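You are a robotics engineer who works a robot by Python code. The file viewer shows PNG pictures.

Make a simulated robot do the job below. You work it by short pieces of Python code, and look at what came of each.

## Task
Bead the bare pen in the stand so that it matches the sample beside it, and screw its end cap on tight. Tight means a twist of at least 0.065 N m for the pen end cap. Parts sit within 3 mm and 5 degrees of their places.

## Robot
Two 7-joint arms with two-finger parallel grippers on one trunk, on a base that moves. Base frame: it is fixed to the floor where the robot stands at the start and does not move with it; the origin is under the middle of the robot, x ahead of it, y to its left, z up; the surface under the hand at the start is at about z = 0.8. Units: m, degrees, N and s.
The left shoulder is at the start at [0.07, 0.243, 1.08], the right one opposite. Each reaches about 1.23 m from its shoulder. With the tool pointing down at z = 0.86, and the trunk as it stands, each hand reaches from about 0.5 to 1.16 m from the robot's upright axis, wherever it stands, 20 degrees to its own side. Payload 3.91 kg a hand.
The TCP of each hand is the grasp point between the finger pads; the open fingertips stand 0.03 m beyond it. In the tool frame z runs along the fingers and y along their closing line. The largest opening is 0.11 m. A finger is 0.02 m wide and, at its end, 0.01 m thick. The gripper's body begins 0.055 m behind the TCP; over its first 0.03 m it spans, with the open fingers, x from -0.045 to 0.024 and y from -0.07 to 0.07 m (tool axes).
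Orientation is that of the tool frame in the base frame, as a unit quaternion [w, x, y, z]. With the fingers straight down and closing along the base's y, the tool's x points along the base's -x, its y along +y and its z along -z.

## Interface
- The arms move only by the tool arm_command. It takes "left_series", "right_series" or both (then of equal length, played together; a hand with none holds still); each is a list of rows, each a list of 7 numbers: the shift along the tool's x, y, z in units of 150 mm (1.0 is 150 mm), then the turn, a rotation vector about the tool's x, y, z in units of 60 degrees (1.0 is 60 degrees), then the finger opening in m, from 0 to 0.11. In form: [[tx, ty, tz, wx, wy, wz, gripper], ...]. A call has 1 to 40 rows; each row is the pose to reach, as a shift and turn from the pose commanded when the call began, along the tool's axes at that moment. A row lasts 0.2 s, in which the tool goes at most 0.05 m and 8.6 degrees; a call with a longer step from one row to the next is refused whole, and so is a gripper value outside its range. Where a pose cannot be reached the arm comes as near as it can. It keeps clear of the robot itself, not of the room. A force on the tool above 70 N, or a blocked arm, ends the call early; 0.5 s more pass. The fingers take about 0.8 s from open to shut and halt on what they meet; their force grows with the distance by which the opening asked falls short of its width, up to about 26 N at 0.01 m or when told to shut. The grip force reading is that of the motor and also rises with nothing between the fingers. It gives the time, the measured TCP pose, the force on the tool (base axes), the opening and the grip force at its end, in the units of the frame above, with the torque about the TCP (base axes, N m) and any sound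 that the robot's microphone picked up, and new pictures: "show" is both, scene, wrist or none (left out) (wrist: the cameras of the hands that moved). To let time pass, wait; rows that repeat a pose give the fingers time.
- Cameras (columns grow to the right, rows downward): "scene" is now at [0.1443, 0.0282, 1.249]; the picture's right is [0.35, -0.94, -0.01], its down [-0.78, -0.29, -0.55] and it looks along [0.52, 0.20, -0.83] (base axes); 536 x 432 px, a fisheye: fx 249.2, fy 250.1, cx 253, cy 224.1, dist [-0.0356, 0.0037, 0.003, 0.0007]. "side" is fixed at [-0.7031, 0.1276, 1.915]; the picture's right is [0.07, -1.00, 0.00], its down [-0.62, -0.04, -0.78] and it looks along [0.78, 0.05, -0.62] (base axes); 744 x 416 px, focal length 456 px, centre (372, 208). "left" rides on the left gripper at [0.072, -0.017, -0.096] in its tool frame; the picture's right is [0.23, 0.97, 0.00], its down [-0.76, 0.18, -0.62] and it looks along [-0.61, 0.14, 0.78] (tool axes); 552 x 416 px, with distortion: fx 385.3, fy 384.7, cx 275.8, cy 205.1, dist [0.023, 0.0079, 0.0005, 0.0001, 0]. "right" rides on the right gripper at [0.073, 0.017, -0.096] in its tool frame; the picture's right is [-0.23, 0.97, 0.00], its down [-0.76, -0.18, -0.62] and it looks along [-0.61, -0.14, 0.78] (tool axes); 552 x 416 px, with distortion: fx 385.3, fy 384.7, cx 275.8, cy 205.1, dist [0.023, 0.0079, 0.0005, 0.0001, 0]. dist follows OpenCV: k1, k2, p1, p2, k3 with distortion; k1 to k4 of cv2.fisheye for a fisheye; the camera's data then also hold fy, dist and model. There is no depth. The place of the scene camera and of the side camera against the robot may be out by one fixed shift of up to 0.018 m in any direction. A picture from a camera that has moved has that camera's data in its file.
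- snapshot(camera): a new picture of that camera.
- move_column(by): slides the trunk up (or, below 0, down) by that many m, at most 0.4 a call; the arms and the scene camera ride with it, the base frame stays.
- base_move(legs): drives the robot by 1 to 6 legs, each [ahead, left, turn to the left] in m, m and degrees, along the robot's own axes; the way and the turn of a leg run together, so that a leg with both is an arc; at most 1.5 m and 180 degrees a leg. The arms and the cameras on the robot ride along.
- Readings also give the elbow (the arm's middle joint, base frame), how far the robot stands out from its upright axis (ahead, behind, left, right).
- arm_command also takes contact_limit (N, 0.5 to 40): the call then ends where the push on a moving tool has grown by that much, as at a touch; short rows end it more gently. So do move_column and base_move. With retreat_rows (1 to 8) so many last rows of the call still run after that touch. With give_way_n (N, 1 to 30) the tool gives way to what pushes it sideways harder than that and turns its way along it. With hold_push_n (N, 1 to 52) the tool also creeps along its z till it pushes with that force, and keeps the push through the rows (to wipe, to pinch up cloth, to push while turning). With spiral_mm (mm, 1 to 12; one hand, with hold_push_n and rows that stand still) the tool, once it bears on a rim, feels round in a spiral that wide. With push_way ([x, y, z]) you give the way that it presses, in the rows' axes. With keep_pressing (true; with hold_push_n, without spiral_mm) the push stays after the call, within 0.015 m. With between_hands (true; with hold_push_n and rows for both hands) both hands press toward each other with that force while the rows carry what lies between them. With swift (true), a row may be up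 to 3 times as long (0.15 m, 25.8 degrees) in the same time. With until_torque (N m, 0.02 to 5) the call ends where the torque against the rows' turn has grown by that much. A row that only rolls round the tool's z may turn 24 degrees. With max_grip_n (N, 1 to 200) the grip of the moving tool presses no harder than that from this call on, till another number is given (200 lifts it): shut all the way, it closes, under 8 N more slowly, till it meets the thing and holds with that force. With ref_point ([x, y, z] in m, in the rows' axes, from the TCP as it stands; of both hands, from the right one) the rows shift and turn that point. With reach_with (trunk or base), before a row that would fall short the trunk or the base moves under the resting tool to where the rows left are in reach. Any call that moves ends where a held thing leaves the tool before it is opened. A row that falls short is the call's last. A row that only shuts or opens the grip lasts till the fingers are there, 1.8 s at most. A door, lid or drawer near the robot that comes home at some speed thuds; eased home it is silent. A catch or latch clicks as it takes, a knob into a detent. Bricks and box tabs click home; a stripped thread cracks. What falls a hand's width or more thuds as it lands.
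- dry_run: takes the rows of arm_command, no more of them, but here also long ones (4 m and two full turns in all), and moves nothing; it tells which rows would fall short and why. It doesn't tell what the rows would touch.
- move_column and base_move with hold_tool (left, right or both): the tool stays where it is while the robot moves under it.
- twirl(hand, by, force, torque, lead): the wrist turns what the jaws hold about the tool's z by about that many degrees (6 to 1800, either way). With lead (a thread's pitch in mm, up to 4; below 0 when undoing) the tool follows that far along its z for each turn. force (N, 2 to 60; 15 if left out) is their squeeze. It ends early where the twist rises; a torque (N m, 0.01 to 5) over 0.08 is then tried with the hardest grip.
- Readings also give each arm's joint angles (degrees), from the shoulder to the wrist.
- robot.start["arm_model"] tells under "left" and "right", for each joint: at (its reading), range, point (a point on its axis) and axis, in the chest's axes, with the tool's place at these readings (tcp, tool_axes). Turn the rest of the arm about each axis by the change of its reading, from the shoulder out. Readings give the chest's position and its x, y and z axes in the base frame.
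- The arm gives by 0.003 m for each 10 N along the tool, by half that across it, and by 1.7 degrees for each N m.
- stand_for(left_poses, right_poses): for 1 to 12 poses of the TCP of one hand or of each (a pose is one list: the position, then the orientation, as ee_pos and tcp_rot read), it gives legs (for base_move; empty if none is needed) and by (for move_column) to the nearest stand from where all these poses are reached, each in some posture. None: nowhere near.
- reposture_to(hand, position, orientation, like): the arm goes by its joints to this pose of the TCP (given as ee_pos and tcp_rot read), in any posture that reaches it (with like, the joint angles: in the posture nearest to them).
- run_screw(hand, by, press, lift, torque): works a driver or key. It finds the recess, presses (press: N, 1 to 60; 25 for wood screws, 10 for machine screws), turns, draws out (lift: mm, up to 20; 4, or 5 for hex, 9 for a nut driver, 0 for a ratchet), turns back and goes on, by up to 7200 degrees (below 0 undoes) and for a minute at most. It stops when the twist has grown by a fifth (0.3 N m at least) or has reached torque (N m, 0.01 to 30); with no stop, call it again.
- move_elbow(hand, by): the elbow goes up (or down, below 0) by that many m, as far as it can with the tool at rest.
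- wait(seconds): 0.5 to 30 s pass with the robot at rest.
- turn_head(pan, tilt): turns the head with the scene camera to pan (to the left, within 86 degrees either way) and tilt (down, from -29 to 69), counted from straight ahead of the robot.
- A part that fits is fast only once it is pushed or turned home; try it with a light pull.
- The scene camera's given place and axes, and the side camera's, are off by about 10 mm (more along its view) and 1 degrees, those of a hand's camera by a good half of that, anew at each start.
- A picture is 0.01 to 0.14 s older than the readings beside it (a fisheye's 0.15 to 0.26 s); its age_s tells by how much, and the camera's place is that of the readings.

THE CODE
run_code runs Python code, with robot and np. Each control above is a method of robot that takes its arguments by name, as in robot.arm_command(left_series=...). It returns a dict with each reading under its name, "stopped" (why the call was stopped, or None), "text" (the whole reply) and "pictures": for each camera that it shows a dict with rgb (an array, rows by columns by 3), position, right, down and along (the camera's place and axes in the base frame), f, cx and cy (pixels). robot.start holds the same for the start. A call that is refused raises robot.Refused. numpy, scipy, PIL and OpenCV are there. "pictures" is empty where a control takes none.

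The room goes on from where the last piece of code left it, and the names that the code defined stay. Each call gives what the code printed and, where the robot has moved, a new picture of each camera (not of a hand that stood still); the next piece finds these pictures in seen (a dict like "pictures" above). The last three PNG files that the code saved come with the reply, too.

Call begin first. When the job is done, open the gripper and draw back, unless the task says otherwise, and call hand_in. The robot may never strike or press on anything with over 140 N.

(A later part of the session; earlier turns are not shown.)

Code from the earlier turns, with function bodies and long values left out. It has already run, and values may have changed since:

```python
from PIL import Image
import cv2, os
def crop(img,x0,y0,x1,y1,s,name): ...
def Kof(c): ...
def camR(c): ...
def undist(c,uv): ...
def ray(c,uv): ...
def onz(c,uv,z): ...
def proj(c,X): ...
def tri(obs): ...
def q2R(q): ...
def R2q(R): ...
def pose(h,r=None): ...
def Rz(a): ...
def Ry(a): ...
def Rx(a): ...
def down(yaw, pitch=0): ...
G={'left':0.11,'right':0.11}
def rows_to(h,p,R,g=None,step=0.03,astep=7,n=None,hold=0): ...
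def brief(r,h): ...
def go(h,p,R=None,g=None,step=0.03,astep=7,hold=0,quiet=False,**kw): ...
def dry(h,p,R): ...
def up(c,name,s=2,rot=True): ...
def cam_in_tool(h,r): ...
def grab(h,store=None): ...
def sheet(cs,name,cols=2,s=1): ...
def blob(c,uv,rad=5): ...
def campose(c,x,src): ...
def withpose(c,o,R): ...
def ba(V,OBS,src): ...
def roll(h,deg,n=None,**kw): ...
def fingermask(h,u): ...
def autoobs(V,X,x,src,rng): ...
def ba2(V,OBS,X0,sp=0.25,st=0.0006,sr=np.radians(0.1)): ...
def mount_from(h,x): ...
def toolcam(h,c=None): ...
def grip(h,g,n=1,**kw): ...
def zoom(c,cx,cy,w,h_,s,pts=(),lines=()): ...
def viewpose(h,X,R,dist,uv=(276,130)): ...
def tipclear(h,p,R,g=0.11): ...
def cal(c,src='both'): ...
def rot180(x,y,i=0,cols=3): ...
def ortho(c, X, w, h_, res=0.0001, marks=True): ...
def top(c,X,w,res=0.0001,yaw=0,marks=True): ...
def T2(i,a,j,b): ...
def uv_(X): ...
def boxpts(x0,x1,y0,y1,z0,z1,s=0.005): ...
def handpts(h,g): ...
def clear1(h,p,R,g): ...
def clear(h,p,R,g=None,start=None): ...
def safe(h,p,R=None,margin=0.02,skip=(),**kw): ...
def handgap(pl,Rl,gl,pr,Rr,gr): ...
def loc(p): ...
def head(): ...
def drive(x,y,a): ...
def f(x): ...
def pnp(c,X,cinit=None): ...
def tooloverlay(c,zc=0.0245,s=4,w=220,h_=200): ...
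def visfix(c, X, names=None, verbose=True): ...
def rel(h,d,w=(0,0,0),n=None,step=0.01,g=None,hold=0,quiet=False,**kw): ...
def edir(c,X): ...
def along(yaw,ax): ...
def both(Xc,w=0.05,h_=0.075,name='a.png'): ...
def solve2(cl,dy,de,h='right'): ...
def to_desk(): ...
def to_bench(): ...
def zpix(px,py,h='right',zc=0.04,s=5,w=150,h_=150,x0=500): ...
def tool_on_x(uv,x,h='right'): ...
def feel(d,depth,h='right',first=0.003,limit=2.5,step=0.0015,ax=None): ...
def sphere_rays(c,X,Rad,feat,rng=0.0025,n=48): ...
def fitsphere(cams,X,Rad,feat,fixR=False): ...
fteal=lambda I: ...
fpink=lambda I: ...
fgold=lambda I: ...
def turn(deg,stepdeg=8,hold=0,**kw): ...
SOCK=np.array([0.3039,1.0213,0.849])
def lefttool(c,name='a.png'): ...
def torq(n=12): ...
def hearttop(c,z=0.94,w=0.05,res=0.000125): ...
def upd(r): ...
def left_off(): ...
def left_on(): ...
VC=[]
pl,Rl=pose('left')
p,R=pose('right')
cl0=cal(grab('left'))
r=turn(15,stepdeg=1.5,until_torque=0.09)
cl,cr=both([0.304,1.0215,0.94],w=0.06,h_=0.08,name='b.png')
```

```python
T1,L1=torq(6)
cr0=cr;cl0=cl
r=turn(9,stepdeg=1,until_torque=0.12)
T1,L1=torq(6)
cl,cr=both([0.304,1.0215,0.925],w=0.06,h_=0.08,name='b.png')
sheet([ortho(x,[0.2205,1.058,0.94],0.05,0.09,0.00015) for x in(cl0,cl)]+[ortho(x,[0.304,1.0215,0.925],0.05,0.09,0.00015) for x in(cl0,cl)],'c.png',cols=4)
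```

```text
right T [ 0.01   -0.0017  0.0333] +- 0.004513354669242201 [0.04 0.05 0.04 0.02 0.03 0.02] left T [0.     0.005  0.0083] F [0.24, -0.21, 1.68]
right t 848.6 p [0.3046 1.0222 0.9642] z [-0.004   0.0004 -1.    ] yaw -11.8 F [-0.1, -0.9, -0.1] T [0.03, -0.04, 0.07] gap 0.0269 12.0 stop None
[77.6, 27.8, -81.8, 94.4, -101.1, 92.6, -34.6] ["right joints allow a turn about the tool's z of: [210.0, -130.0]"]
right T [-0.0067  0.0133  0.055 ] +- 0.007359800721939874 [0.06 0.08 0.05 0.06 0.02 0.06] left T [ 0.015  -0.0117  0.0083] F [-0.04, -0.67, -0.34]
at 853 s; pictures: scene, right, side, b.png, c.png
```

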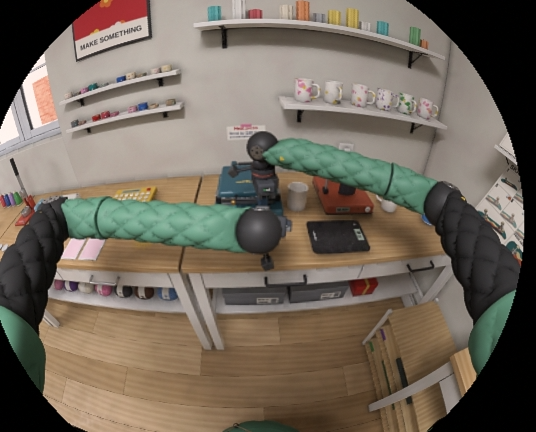

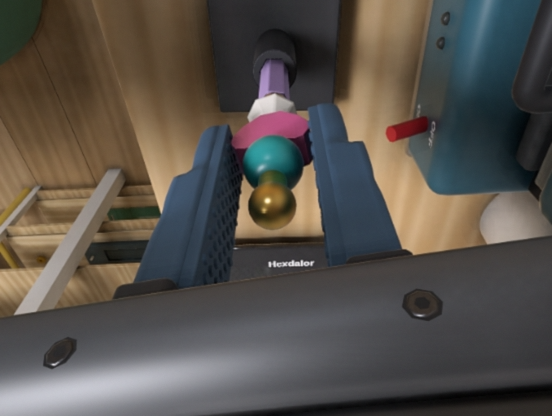

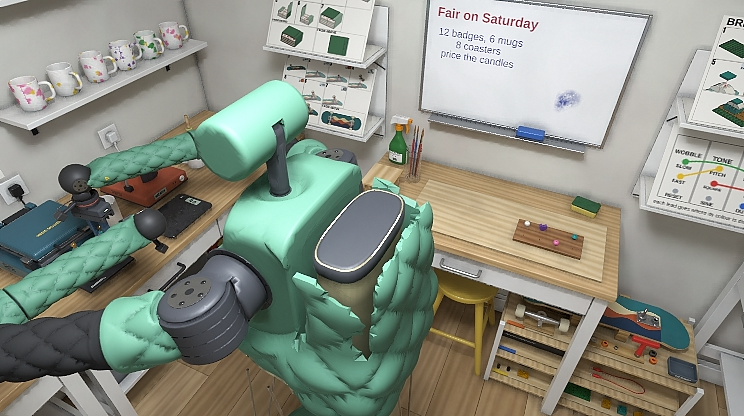

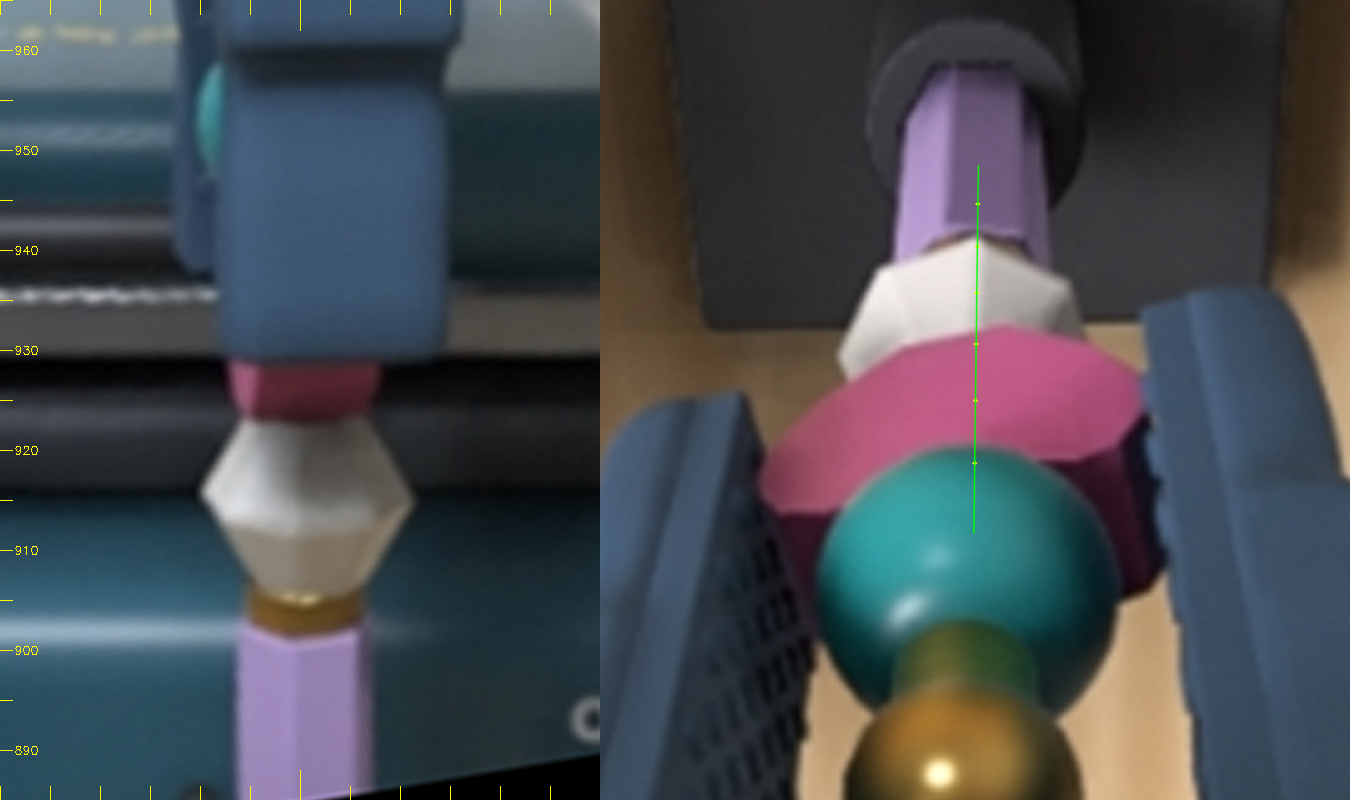

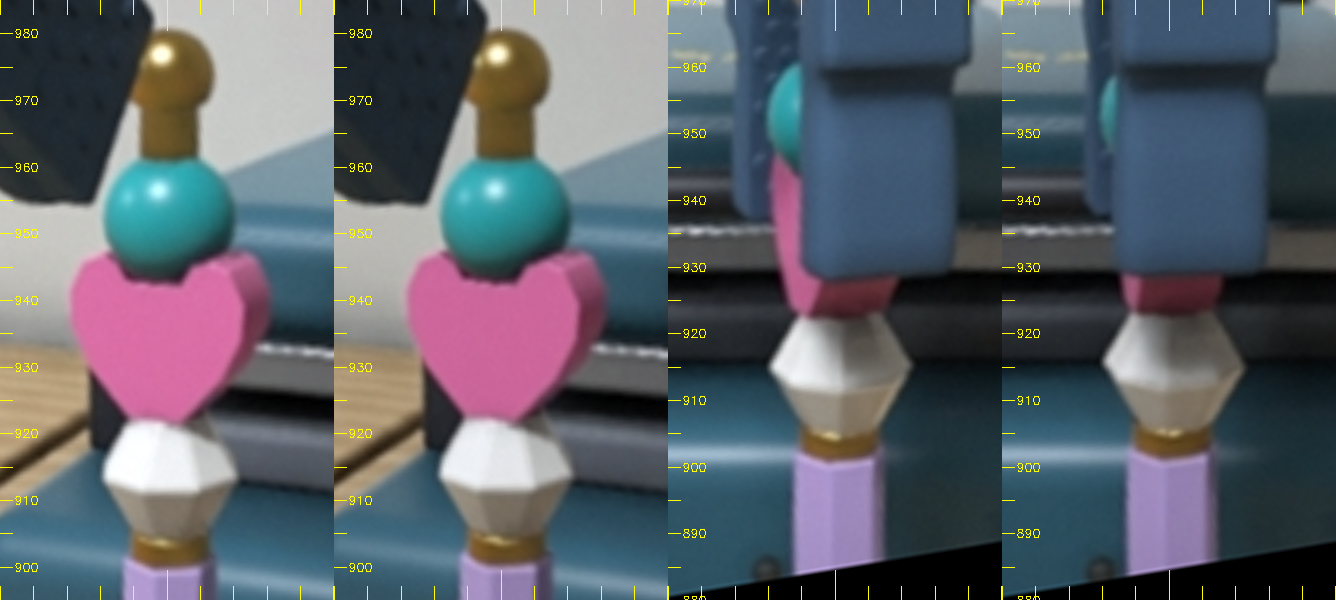

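```python
def octo(c,X,angs,Rv=0.0107,s=7,w=70,h_=60,rt=0.0058,hh=0.009):
    u=proj(c,X)[0];out=[]
    for a in angs:
        th=np.radians(a+45*np.arange(9));E=np.stack([np.cos(th),np.sin(th),0*th],1)
        pts=proj(c,np.array(X)+Rv*E)
        t=zoom(c,u[0],u[1],w,h_,s,pts=pts);cv2.putText(t,str(a),(5,20),0,0.7,(255,255,0),2);out.append(t)
    return out
Image.fromarray(np.hstack([top(cr,[0.3046,1.022,0.9155],0.045,0.00006,0)[:750,:750],ortho(cl,[0.3046,1.0218,0.9155],0.03,0.045,0.00006)[:750],ortho(cl,[0.221,1.058,0.9155],0.03,0.045,0.00006)[:750]])).save('a.png')
print([np.degrees(np.arctan2(*(np.array(X_)-cl['position'])[1::-1])) for X_ in([0.3046,1.0218,0],[0.221,1.058,0])])
Image.fromarray(top(cr,[0.3046,1.022,0.82],0.14,0.0002,-22.2)).save('b.png')
```

```text
[np.float64(69.16139076687998), np.float64(90.21128637297248)]
at 853 s; pictures: a.png, b.png
```

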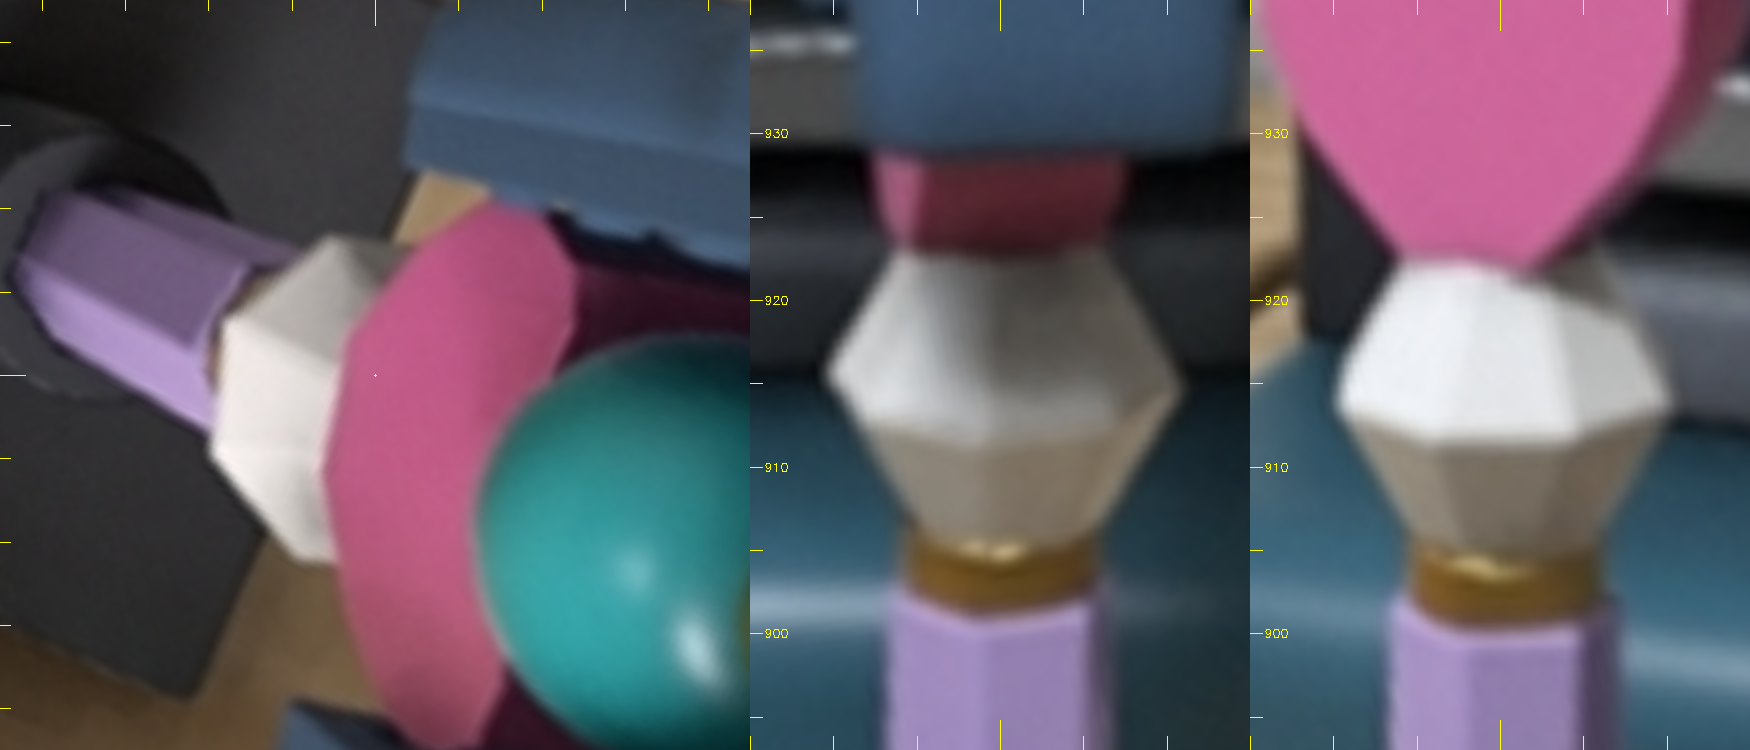

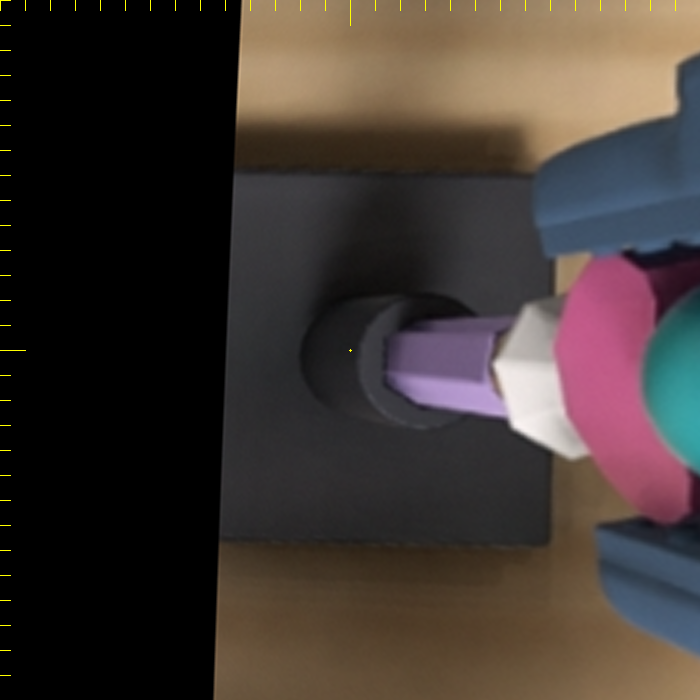

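```python
ims=[];ims2=[]
for k in range(4):
    r=turn(15,stepdeg=1.5,until_torque=0.13)
    cr=cal(grab('right'));cl=cal(grab('left'));p=cr['p']
    ims.append(top(cr,[0.3046,1.022,0.9155],0.045,0.0001,0)[:450,:450]);ims2.append(ortho(cl,[0.221,1.058,0.9155],0.045,0.045,0.0001)[:450,:450])
    if r['stopped']: break
sheet(ims+ims2,'a.png',cols=len(ims))
```

```text
right t 856.2 p [0.3044 1.0206 0.9642] z [-0.0073  0.0038 -1.    ] yaw -26.6 F [0.7, -0.7, 2.6] T [0.09, -0.03, 0.08] gap 0.0269 12.2 stop None
[77.0, 27.8, -80.9, 94.5, -101.7, 93.1, -20.0] ["right joints allow a turn about the tool's z of: [200.0, -150.0]"]
right t 859.4 p [0.3044 1.0207 0.9641] z [-0.0012  0.0026 -1.    ] yaw -41.8 F [-0.9, -1.0, 1.5] T [0.01, -0.05, 0.08] gap 0.0269 12.5 stop None
[76.3, 27.6, -80.1, 94.4, -102.3, 93.9, -4.8] ["right joints allow a turn about the tool's z of: [180.0, -160.0]"]
right t 863.1 p [0.3046 1.0209 0.9642] z [-0.0026  0.0037 -1.    ] yaw -56.7 F [0.1, -0.5, 1.5] T [0.01, -0.09, -0.1] gap 0.0269 12.0 stop None
[75.7, 27.5, -79.1, 94.5, -103.0, 94.5, 10.0] ["right joints allow a turn about the tool's z of: [170.0, -180.0]"]
right t 866.4 p [0.3053 1.0222 0.9635] z [-0.0072  0.0003 -1.    ] yaw -71.9 F [-0.1, -0.1, -0.5] T [0.0, -0.01, -0.03] gap 0.0268 12.5 stop None
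[74.9, 27.4, -78.1, 94.3, -103.4, 95.2, 24.8] ["right joints allow a turn about the tool's z of: [150.0, -190.0]"]
at 867 s; pictures: scene, right, side, a.png
```

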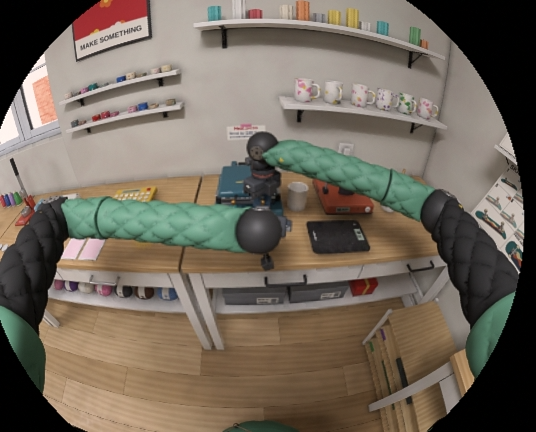

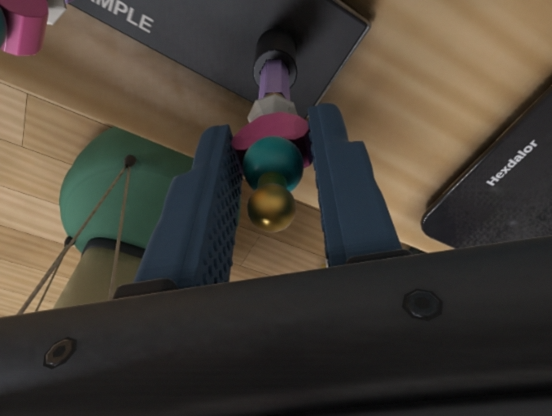

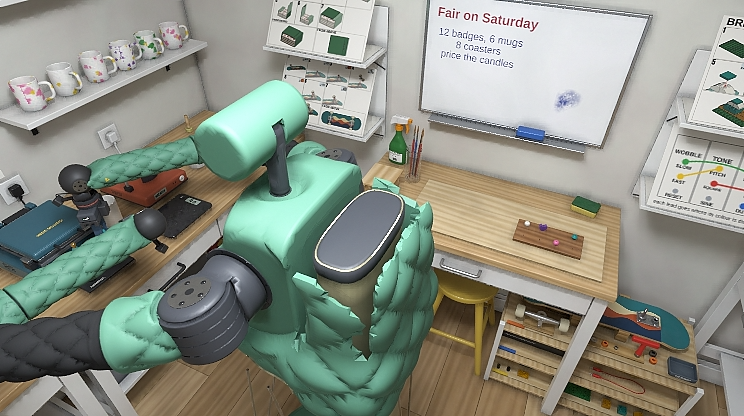

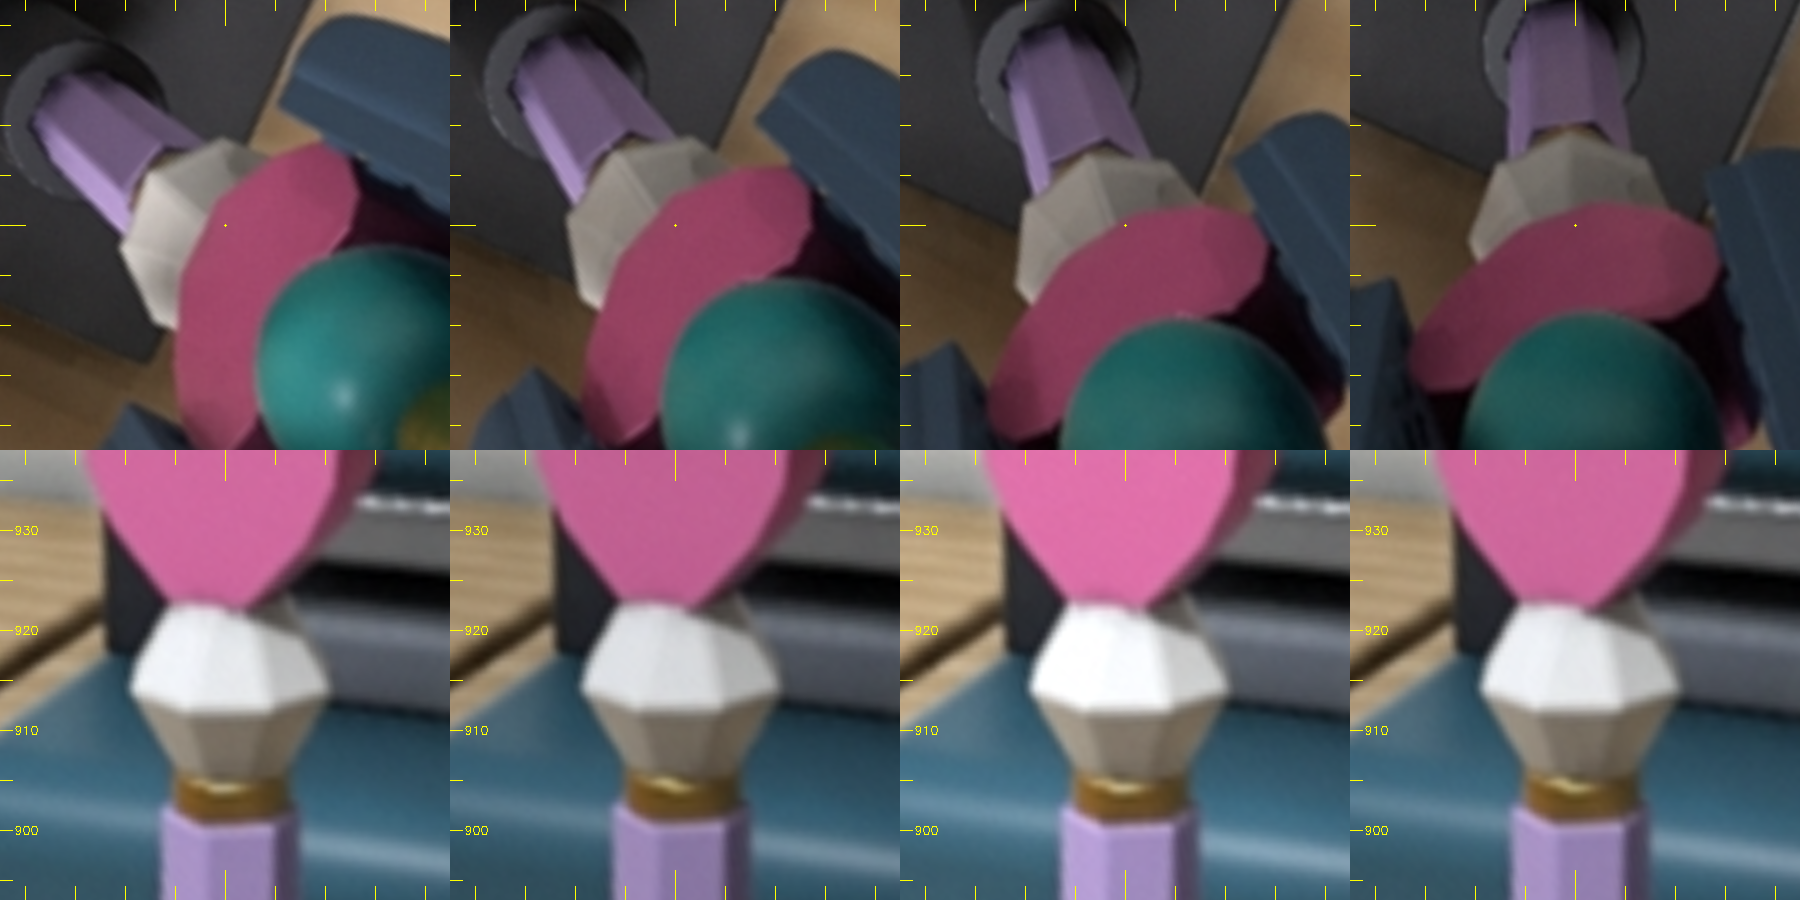

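```python
import inspect
cr=grab('right');cl=grab('left')
a=ortho(cal(cl),[0.304,1.0215,0.945],0.06,0.09,0.0001);b=ortho(cal(cl),[0.221,1.058,0.945],0.06,0.09,0.0001)
Image.fromarray(np.hstack([a,b])).save('a.png')
Image.fromarray(cr['rgb']).resize((1104,832),Image.LANCZOS).save('b.png')
Image.fromarray(cl['rgb']).resize((1104,832),Image.LANCZOS).save('c.png')
print(G)
```

```text
{'left': 0.11, 'right': 0.0}
at 868 s; pictures: scene, side, a.png, b.png, c.png
```

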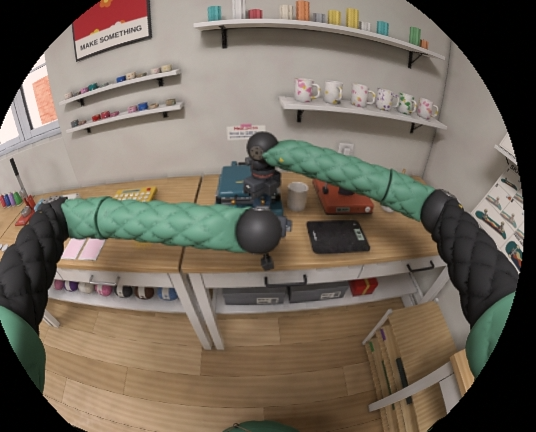

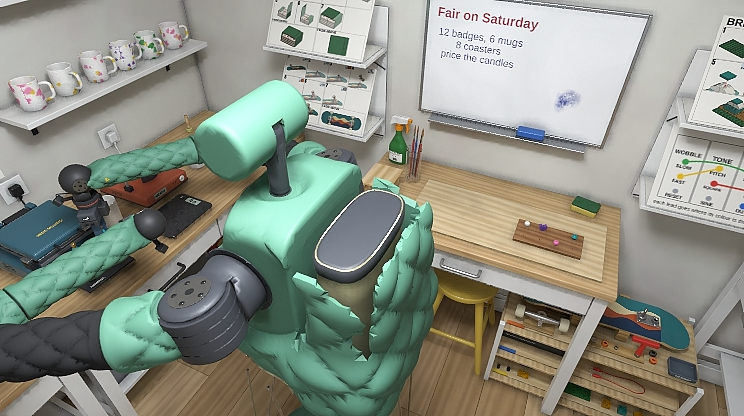

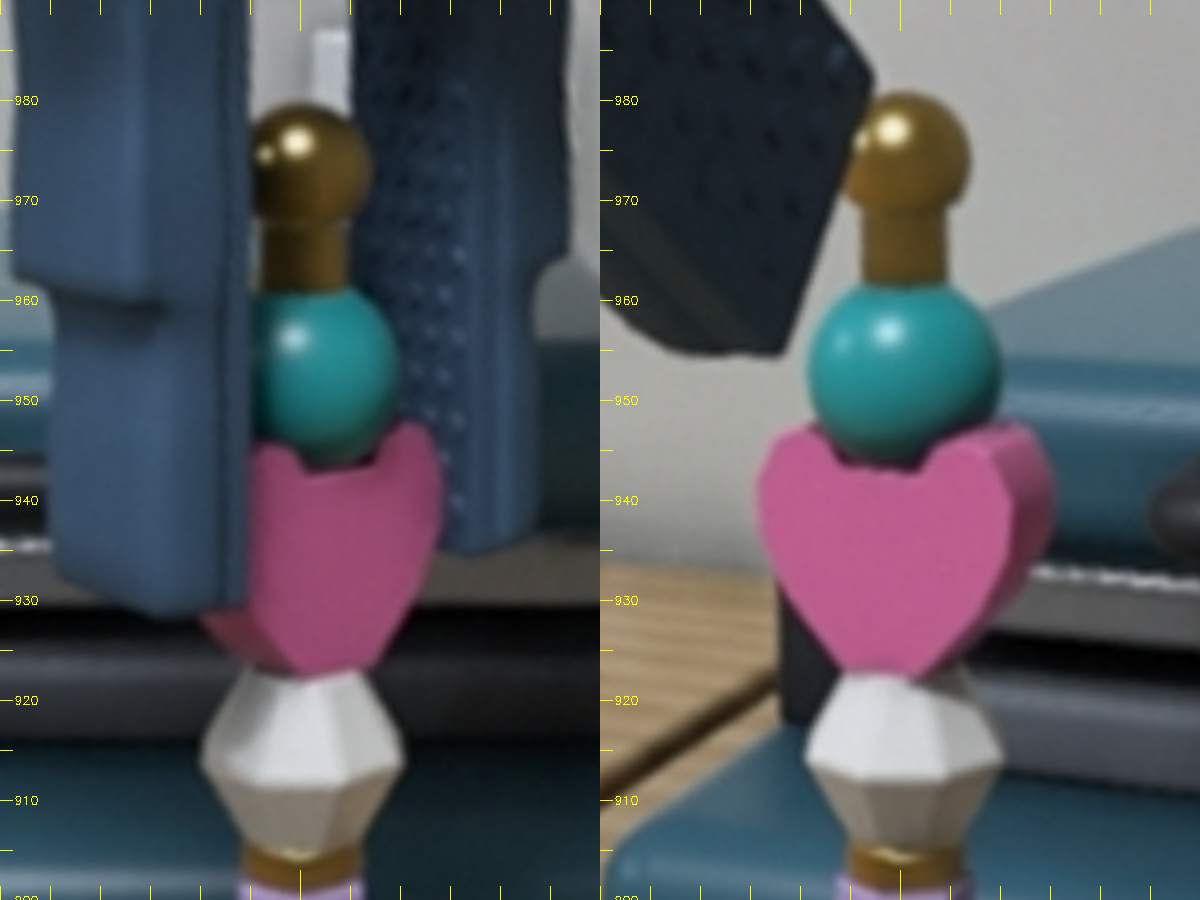

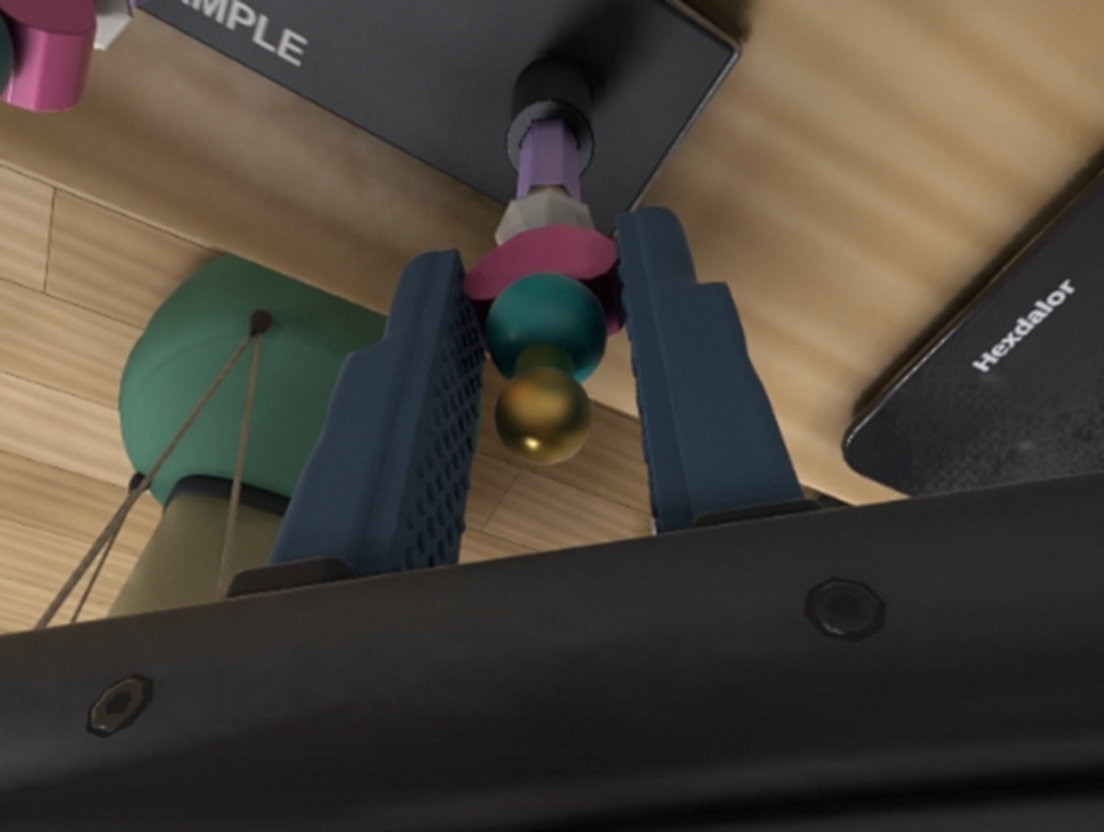

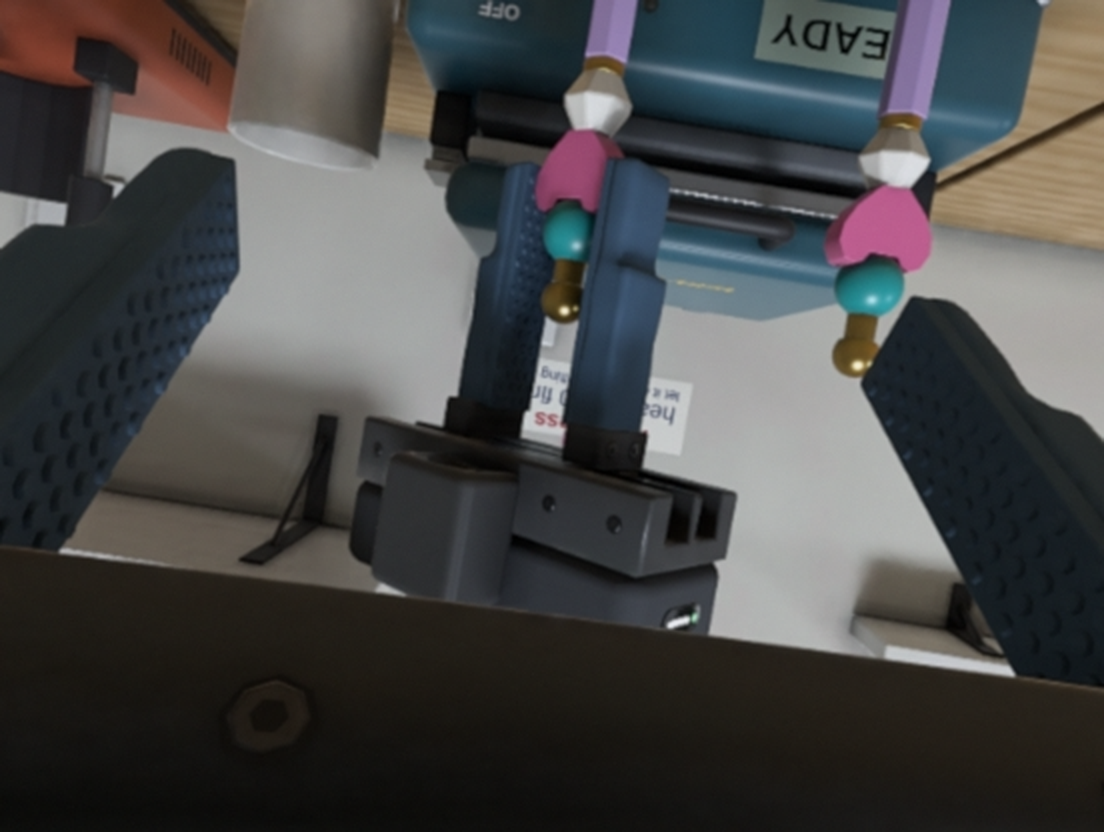

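```python
for i in range(3):
    r=turn(10,5)
    T,L=torq(4)
cr=grab('right');Image.fromarray(hearttop(cr)).save('a.png')
```

```text
right t 869.2 p [0.3037 1.0208 0.9639] z [-0.0019  0.007  -1.    ] yaw -82.0 F [0.8, -0.4, 0.4] T [-0.01, -0.04, 0.04] gap 0.0268 12.6 stop None
[74.4, 27.4, -77.5, 94.7, -104.2, 95.6, 35.1] ["right joints allow a turn about the tool's z of: [140.0, -200.0]"]
right T [-0.02   -0.0175  0.0175] +- 0.00414578098794425 [0.01 0.03 0.02 0.01] left T [ 0.005  -0.005  -0.0125] F [0.06, -0.2, 0.33]
right t 872.1 p [0.304  1.0212 0.9639] z [-0.0042  0.0043 -1.    ] yaw -91.8 F [-0.3, 0.0, 0.3] T [-0.05, -0.15, 0.07] gap 0.0269 12.1 stop None
[73.9, 27.3, -76.7, 94.5, -104.4, 96.1, 44.5] ["right joints allow a turn about the tool's z of: [130.0, -210.0]"]
right T [-0.03   -0.1     0.0775] +- 0.013404756618454508 [0.06 0.05 0.08 0.12] left T [-0.0075 -0.005  -0.0125] F [0.03, -0.25, -0.3]
right t 874.9 p [0.3034 1.0217 0.9637] z [-0.0053  0.0034 -1.    ] yaw -101.8 F [-0.1, -0.6, 0.4] T [-0.02, -0.05, 0.11] gap 0.0269 12.4 stop None
[73.3, 27.1, -75.9, 94.5, -104.8, 96.6, 54.4] ["right joints allow a turn about the tool's z of: [120.0, -220.0]"]
right T [ 0.025 -0.065  0.085] +- 0.007500000000000001 [0.1  0.09 0.06 0.09] left T [ 0.0175  0.0075 -0.015 ] F [-0.85, -0.8, 0.08]
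at 878 s; pictures: scene, right, side, a.png
```

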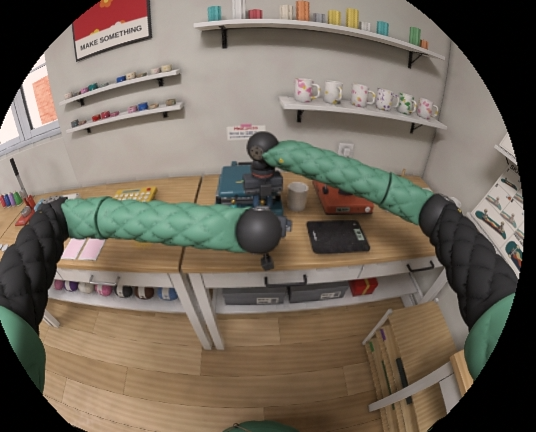

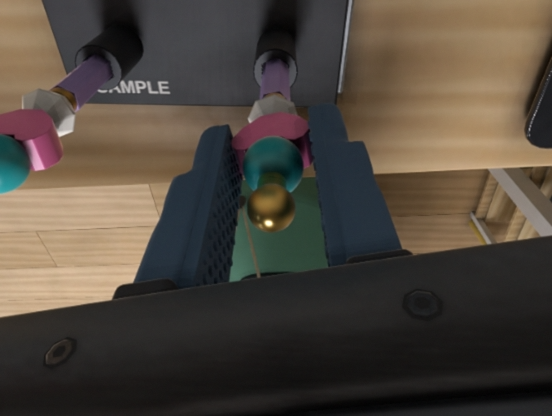

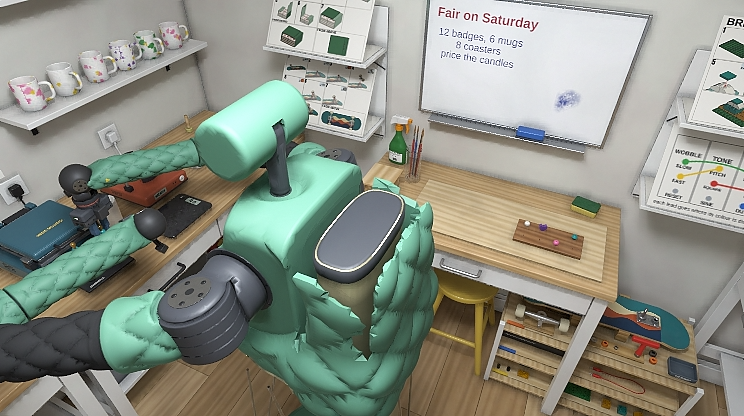

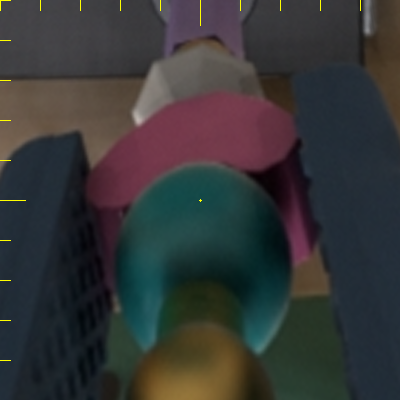

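```python
for d in (8,7):
    r=turn(d,4)
    T,L=torq(4)
cr=grab('right');cl=grab('left')
a=ortho(cal(cl),[0.304,1.0215,0.925],0.06,0.09,0.0001);b=ortho(cal(cl),[0.221,1.058,0.925],0.06,0.09,0.0001)
Image.fromarray(np.hstack([a,b])).save('a.png')
Image.fromarray(hearttop(cr,res=0.00007)).save('b.png')
```

```text
right t 878.3 p [0.3032 1.0215 0.9639] z [-0.0051  0.0038 -1.    ] yaw -109.8 F [1.3, -0.3, 3.0] T [-0.04, 0.04, 0.1] gap 0.0269 12.1 stop None
[72.9, 27.0, -75.4, 94.5, -105.2, 97.1, 62.3] ["right joints allow a turn about the tool's z of: [120.0, -230.0]"]
right T [ 0.045  -0.0125  0.0575] +- 0.009601432184835761 [0.05 0.08 0.03 0.07] left T [-0.0125  0.01   -0.005 ] F [0.0, -1.03, 1.68]
right t 881.6 p [0.3031 1.0215 0.9638] z [-0.0038  0.0024 -1.    ] yaw -116.7 F [-0.5, -0.8, 2.4] T [0.06, -0.02, 0.13] gap 0.0269 12.5 stop None
[72.6, 26.9, -74.9, 94.4, -105.6, 97.5, 69.1] ["right joints allow a turn about the tool's z of: [110.0, -240.0]"]
right T [ 0.0025 -0.01    0.0925] +- 0.00649519052838329 [0.08 0.1  0.11 0.08] left T [-0.0075  0.015  -0.005 ] F [-0.21, -0.63, 1.52]
at 885 s; pictures: scene, right, side, a.png, b.png
```

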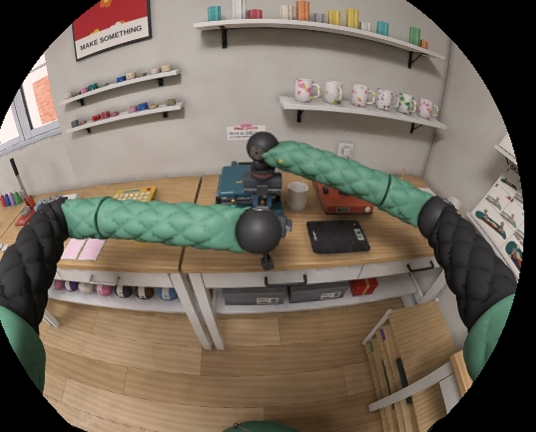

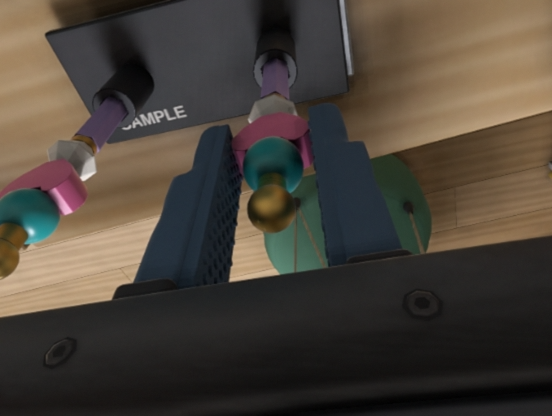

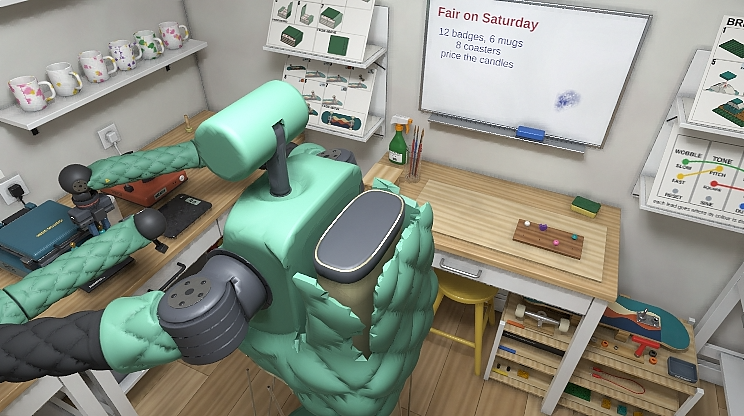

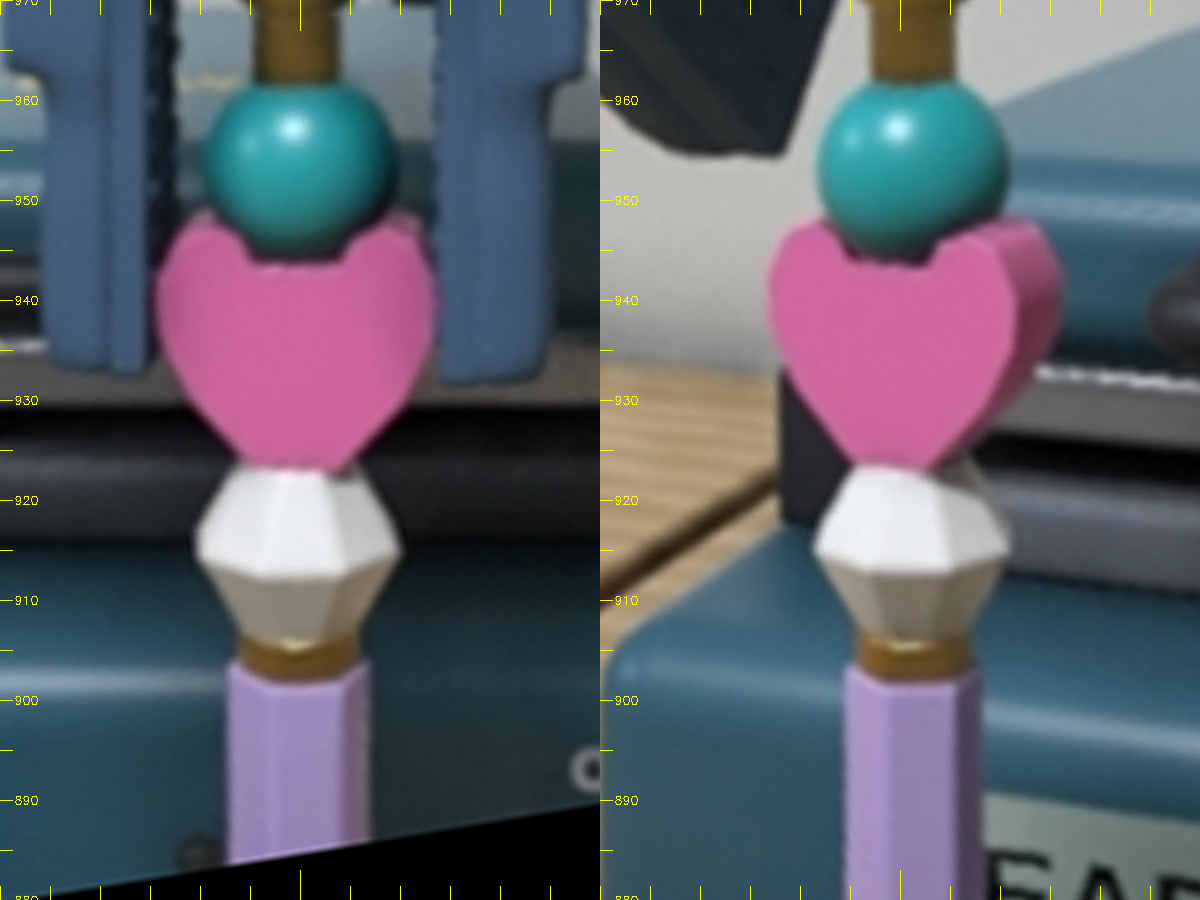

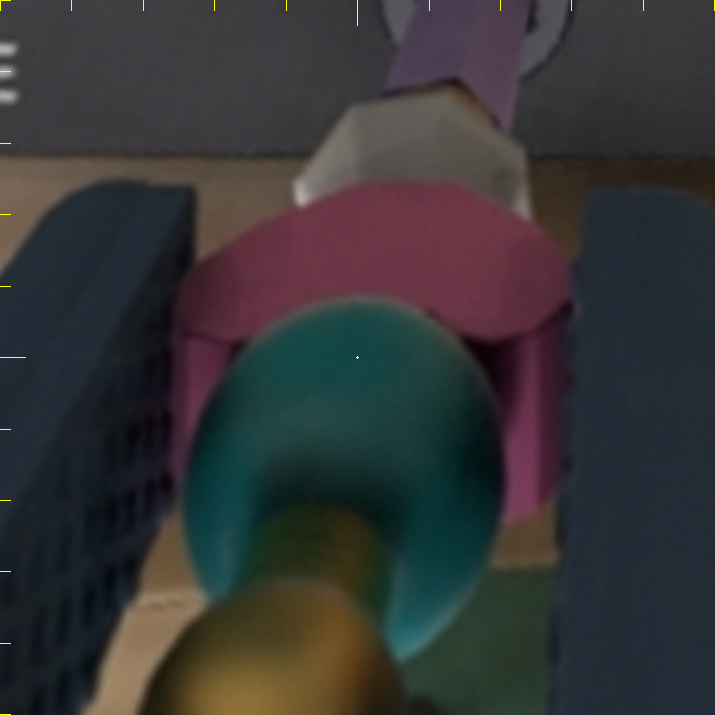

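```python
r=turn(-2,2);T,L=torq(4)
r=grip('right',0.042,3);brief(r,'right')
cr=grab('right');cc=cal(cr)
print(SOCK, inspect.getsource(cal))
t=top(cc,[0.27,1.03,0.824],0.22,0.00022,-25.7)
Image.fromarray(t).save('a.png')
Image.fromarray(hearttop(cr,res=0.00007)).save('b.png')
```

```text
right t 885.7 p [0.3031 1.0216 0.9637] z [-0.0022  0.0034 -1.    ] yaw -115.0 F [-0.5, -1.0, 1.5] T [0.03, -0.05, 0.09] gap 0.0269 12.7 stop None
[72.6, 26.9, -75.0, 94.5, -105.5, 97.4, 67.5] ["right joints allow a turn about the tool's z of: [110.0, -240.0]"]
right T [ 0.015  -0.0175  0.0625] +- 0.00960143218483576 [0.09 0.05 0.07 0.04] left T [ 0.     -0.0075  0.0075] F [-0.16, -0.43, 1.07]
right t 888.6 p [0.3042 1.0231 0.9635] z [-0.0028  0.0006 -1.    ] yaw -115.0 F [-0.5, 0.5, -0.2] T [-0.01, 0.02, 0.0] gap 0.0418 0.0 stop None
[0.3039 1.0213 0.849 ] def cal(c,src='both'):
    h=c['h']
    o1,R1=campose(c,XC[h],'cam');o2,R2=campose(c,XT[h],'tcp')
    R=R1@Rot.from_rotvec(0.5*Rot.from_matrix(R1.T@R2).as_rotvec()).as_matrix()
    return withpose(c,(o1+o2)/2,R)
at 889 s; pictures: scene, right, side, a.png, b.png
```

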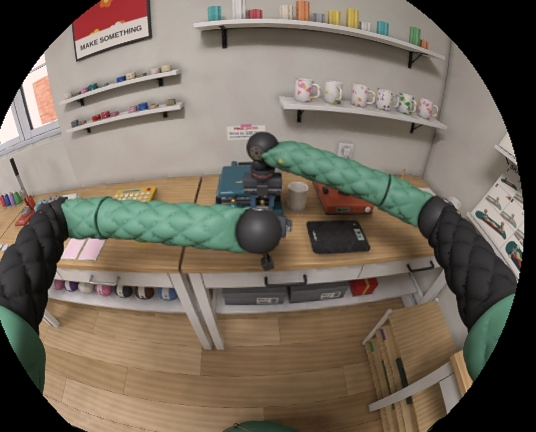

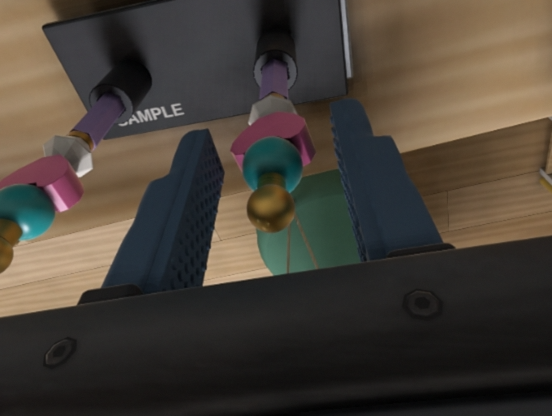

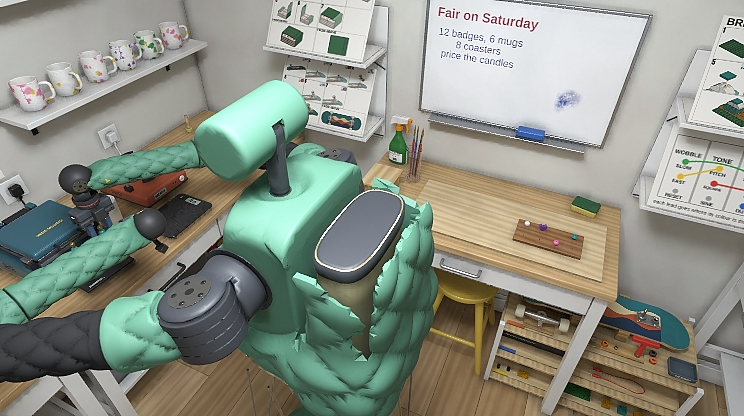

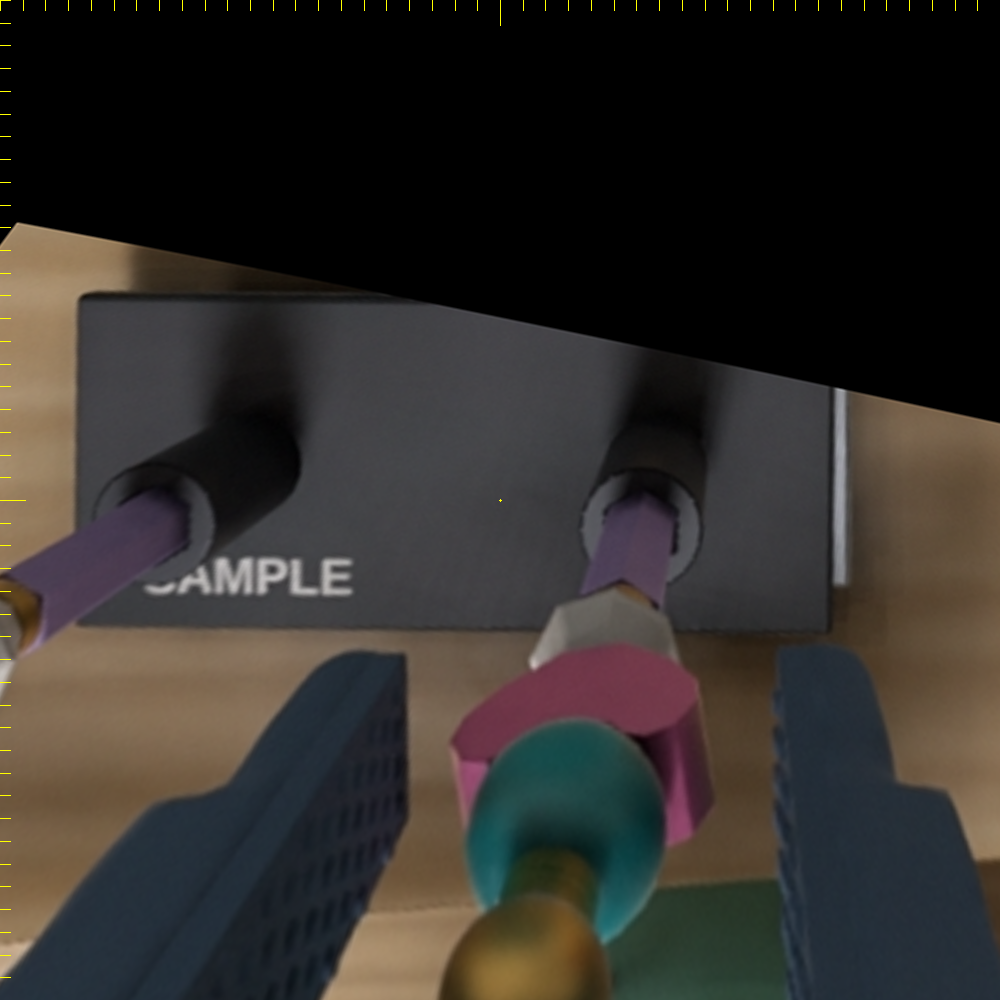

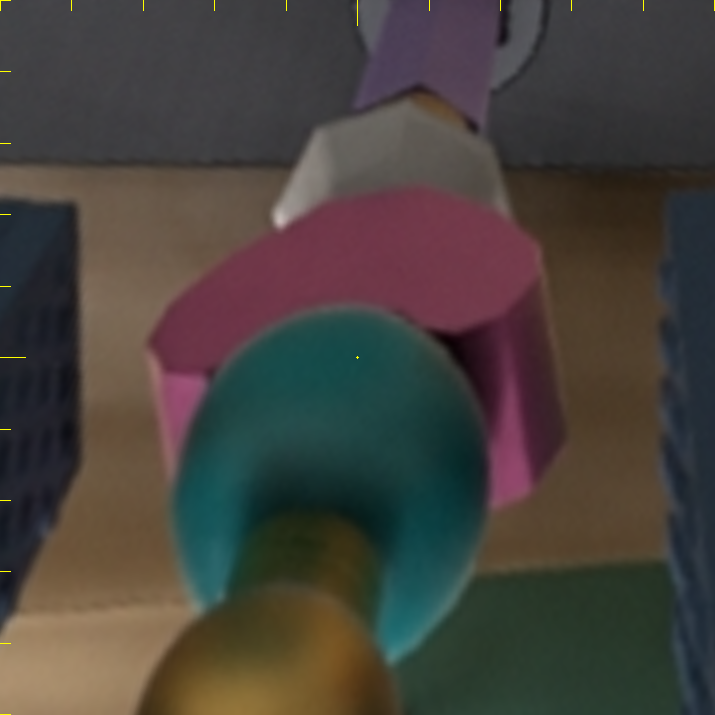

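```python
p,R=pose('right')
r=rel('right',[0,0,0.9965-p[2]],step=0.008,contact_limit=3)
r=grip('right',0.022,3)
cl,cr=both([0.304,1.0215,0.955],0.05,0.075)
```

```text
right t 890.9 p [0.3047 1.0215 0.9974] z [-0.0028  0.0006 -1.    ] yaw -115.0 F [0.1, 0.3, -0.2] T [0.01, -0.03, -0.02] gap 0.0418 0.0 stop None
at 894 s; pictures: scene, right, side, a.png
```

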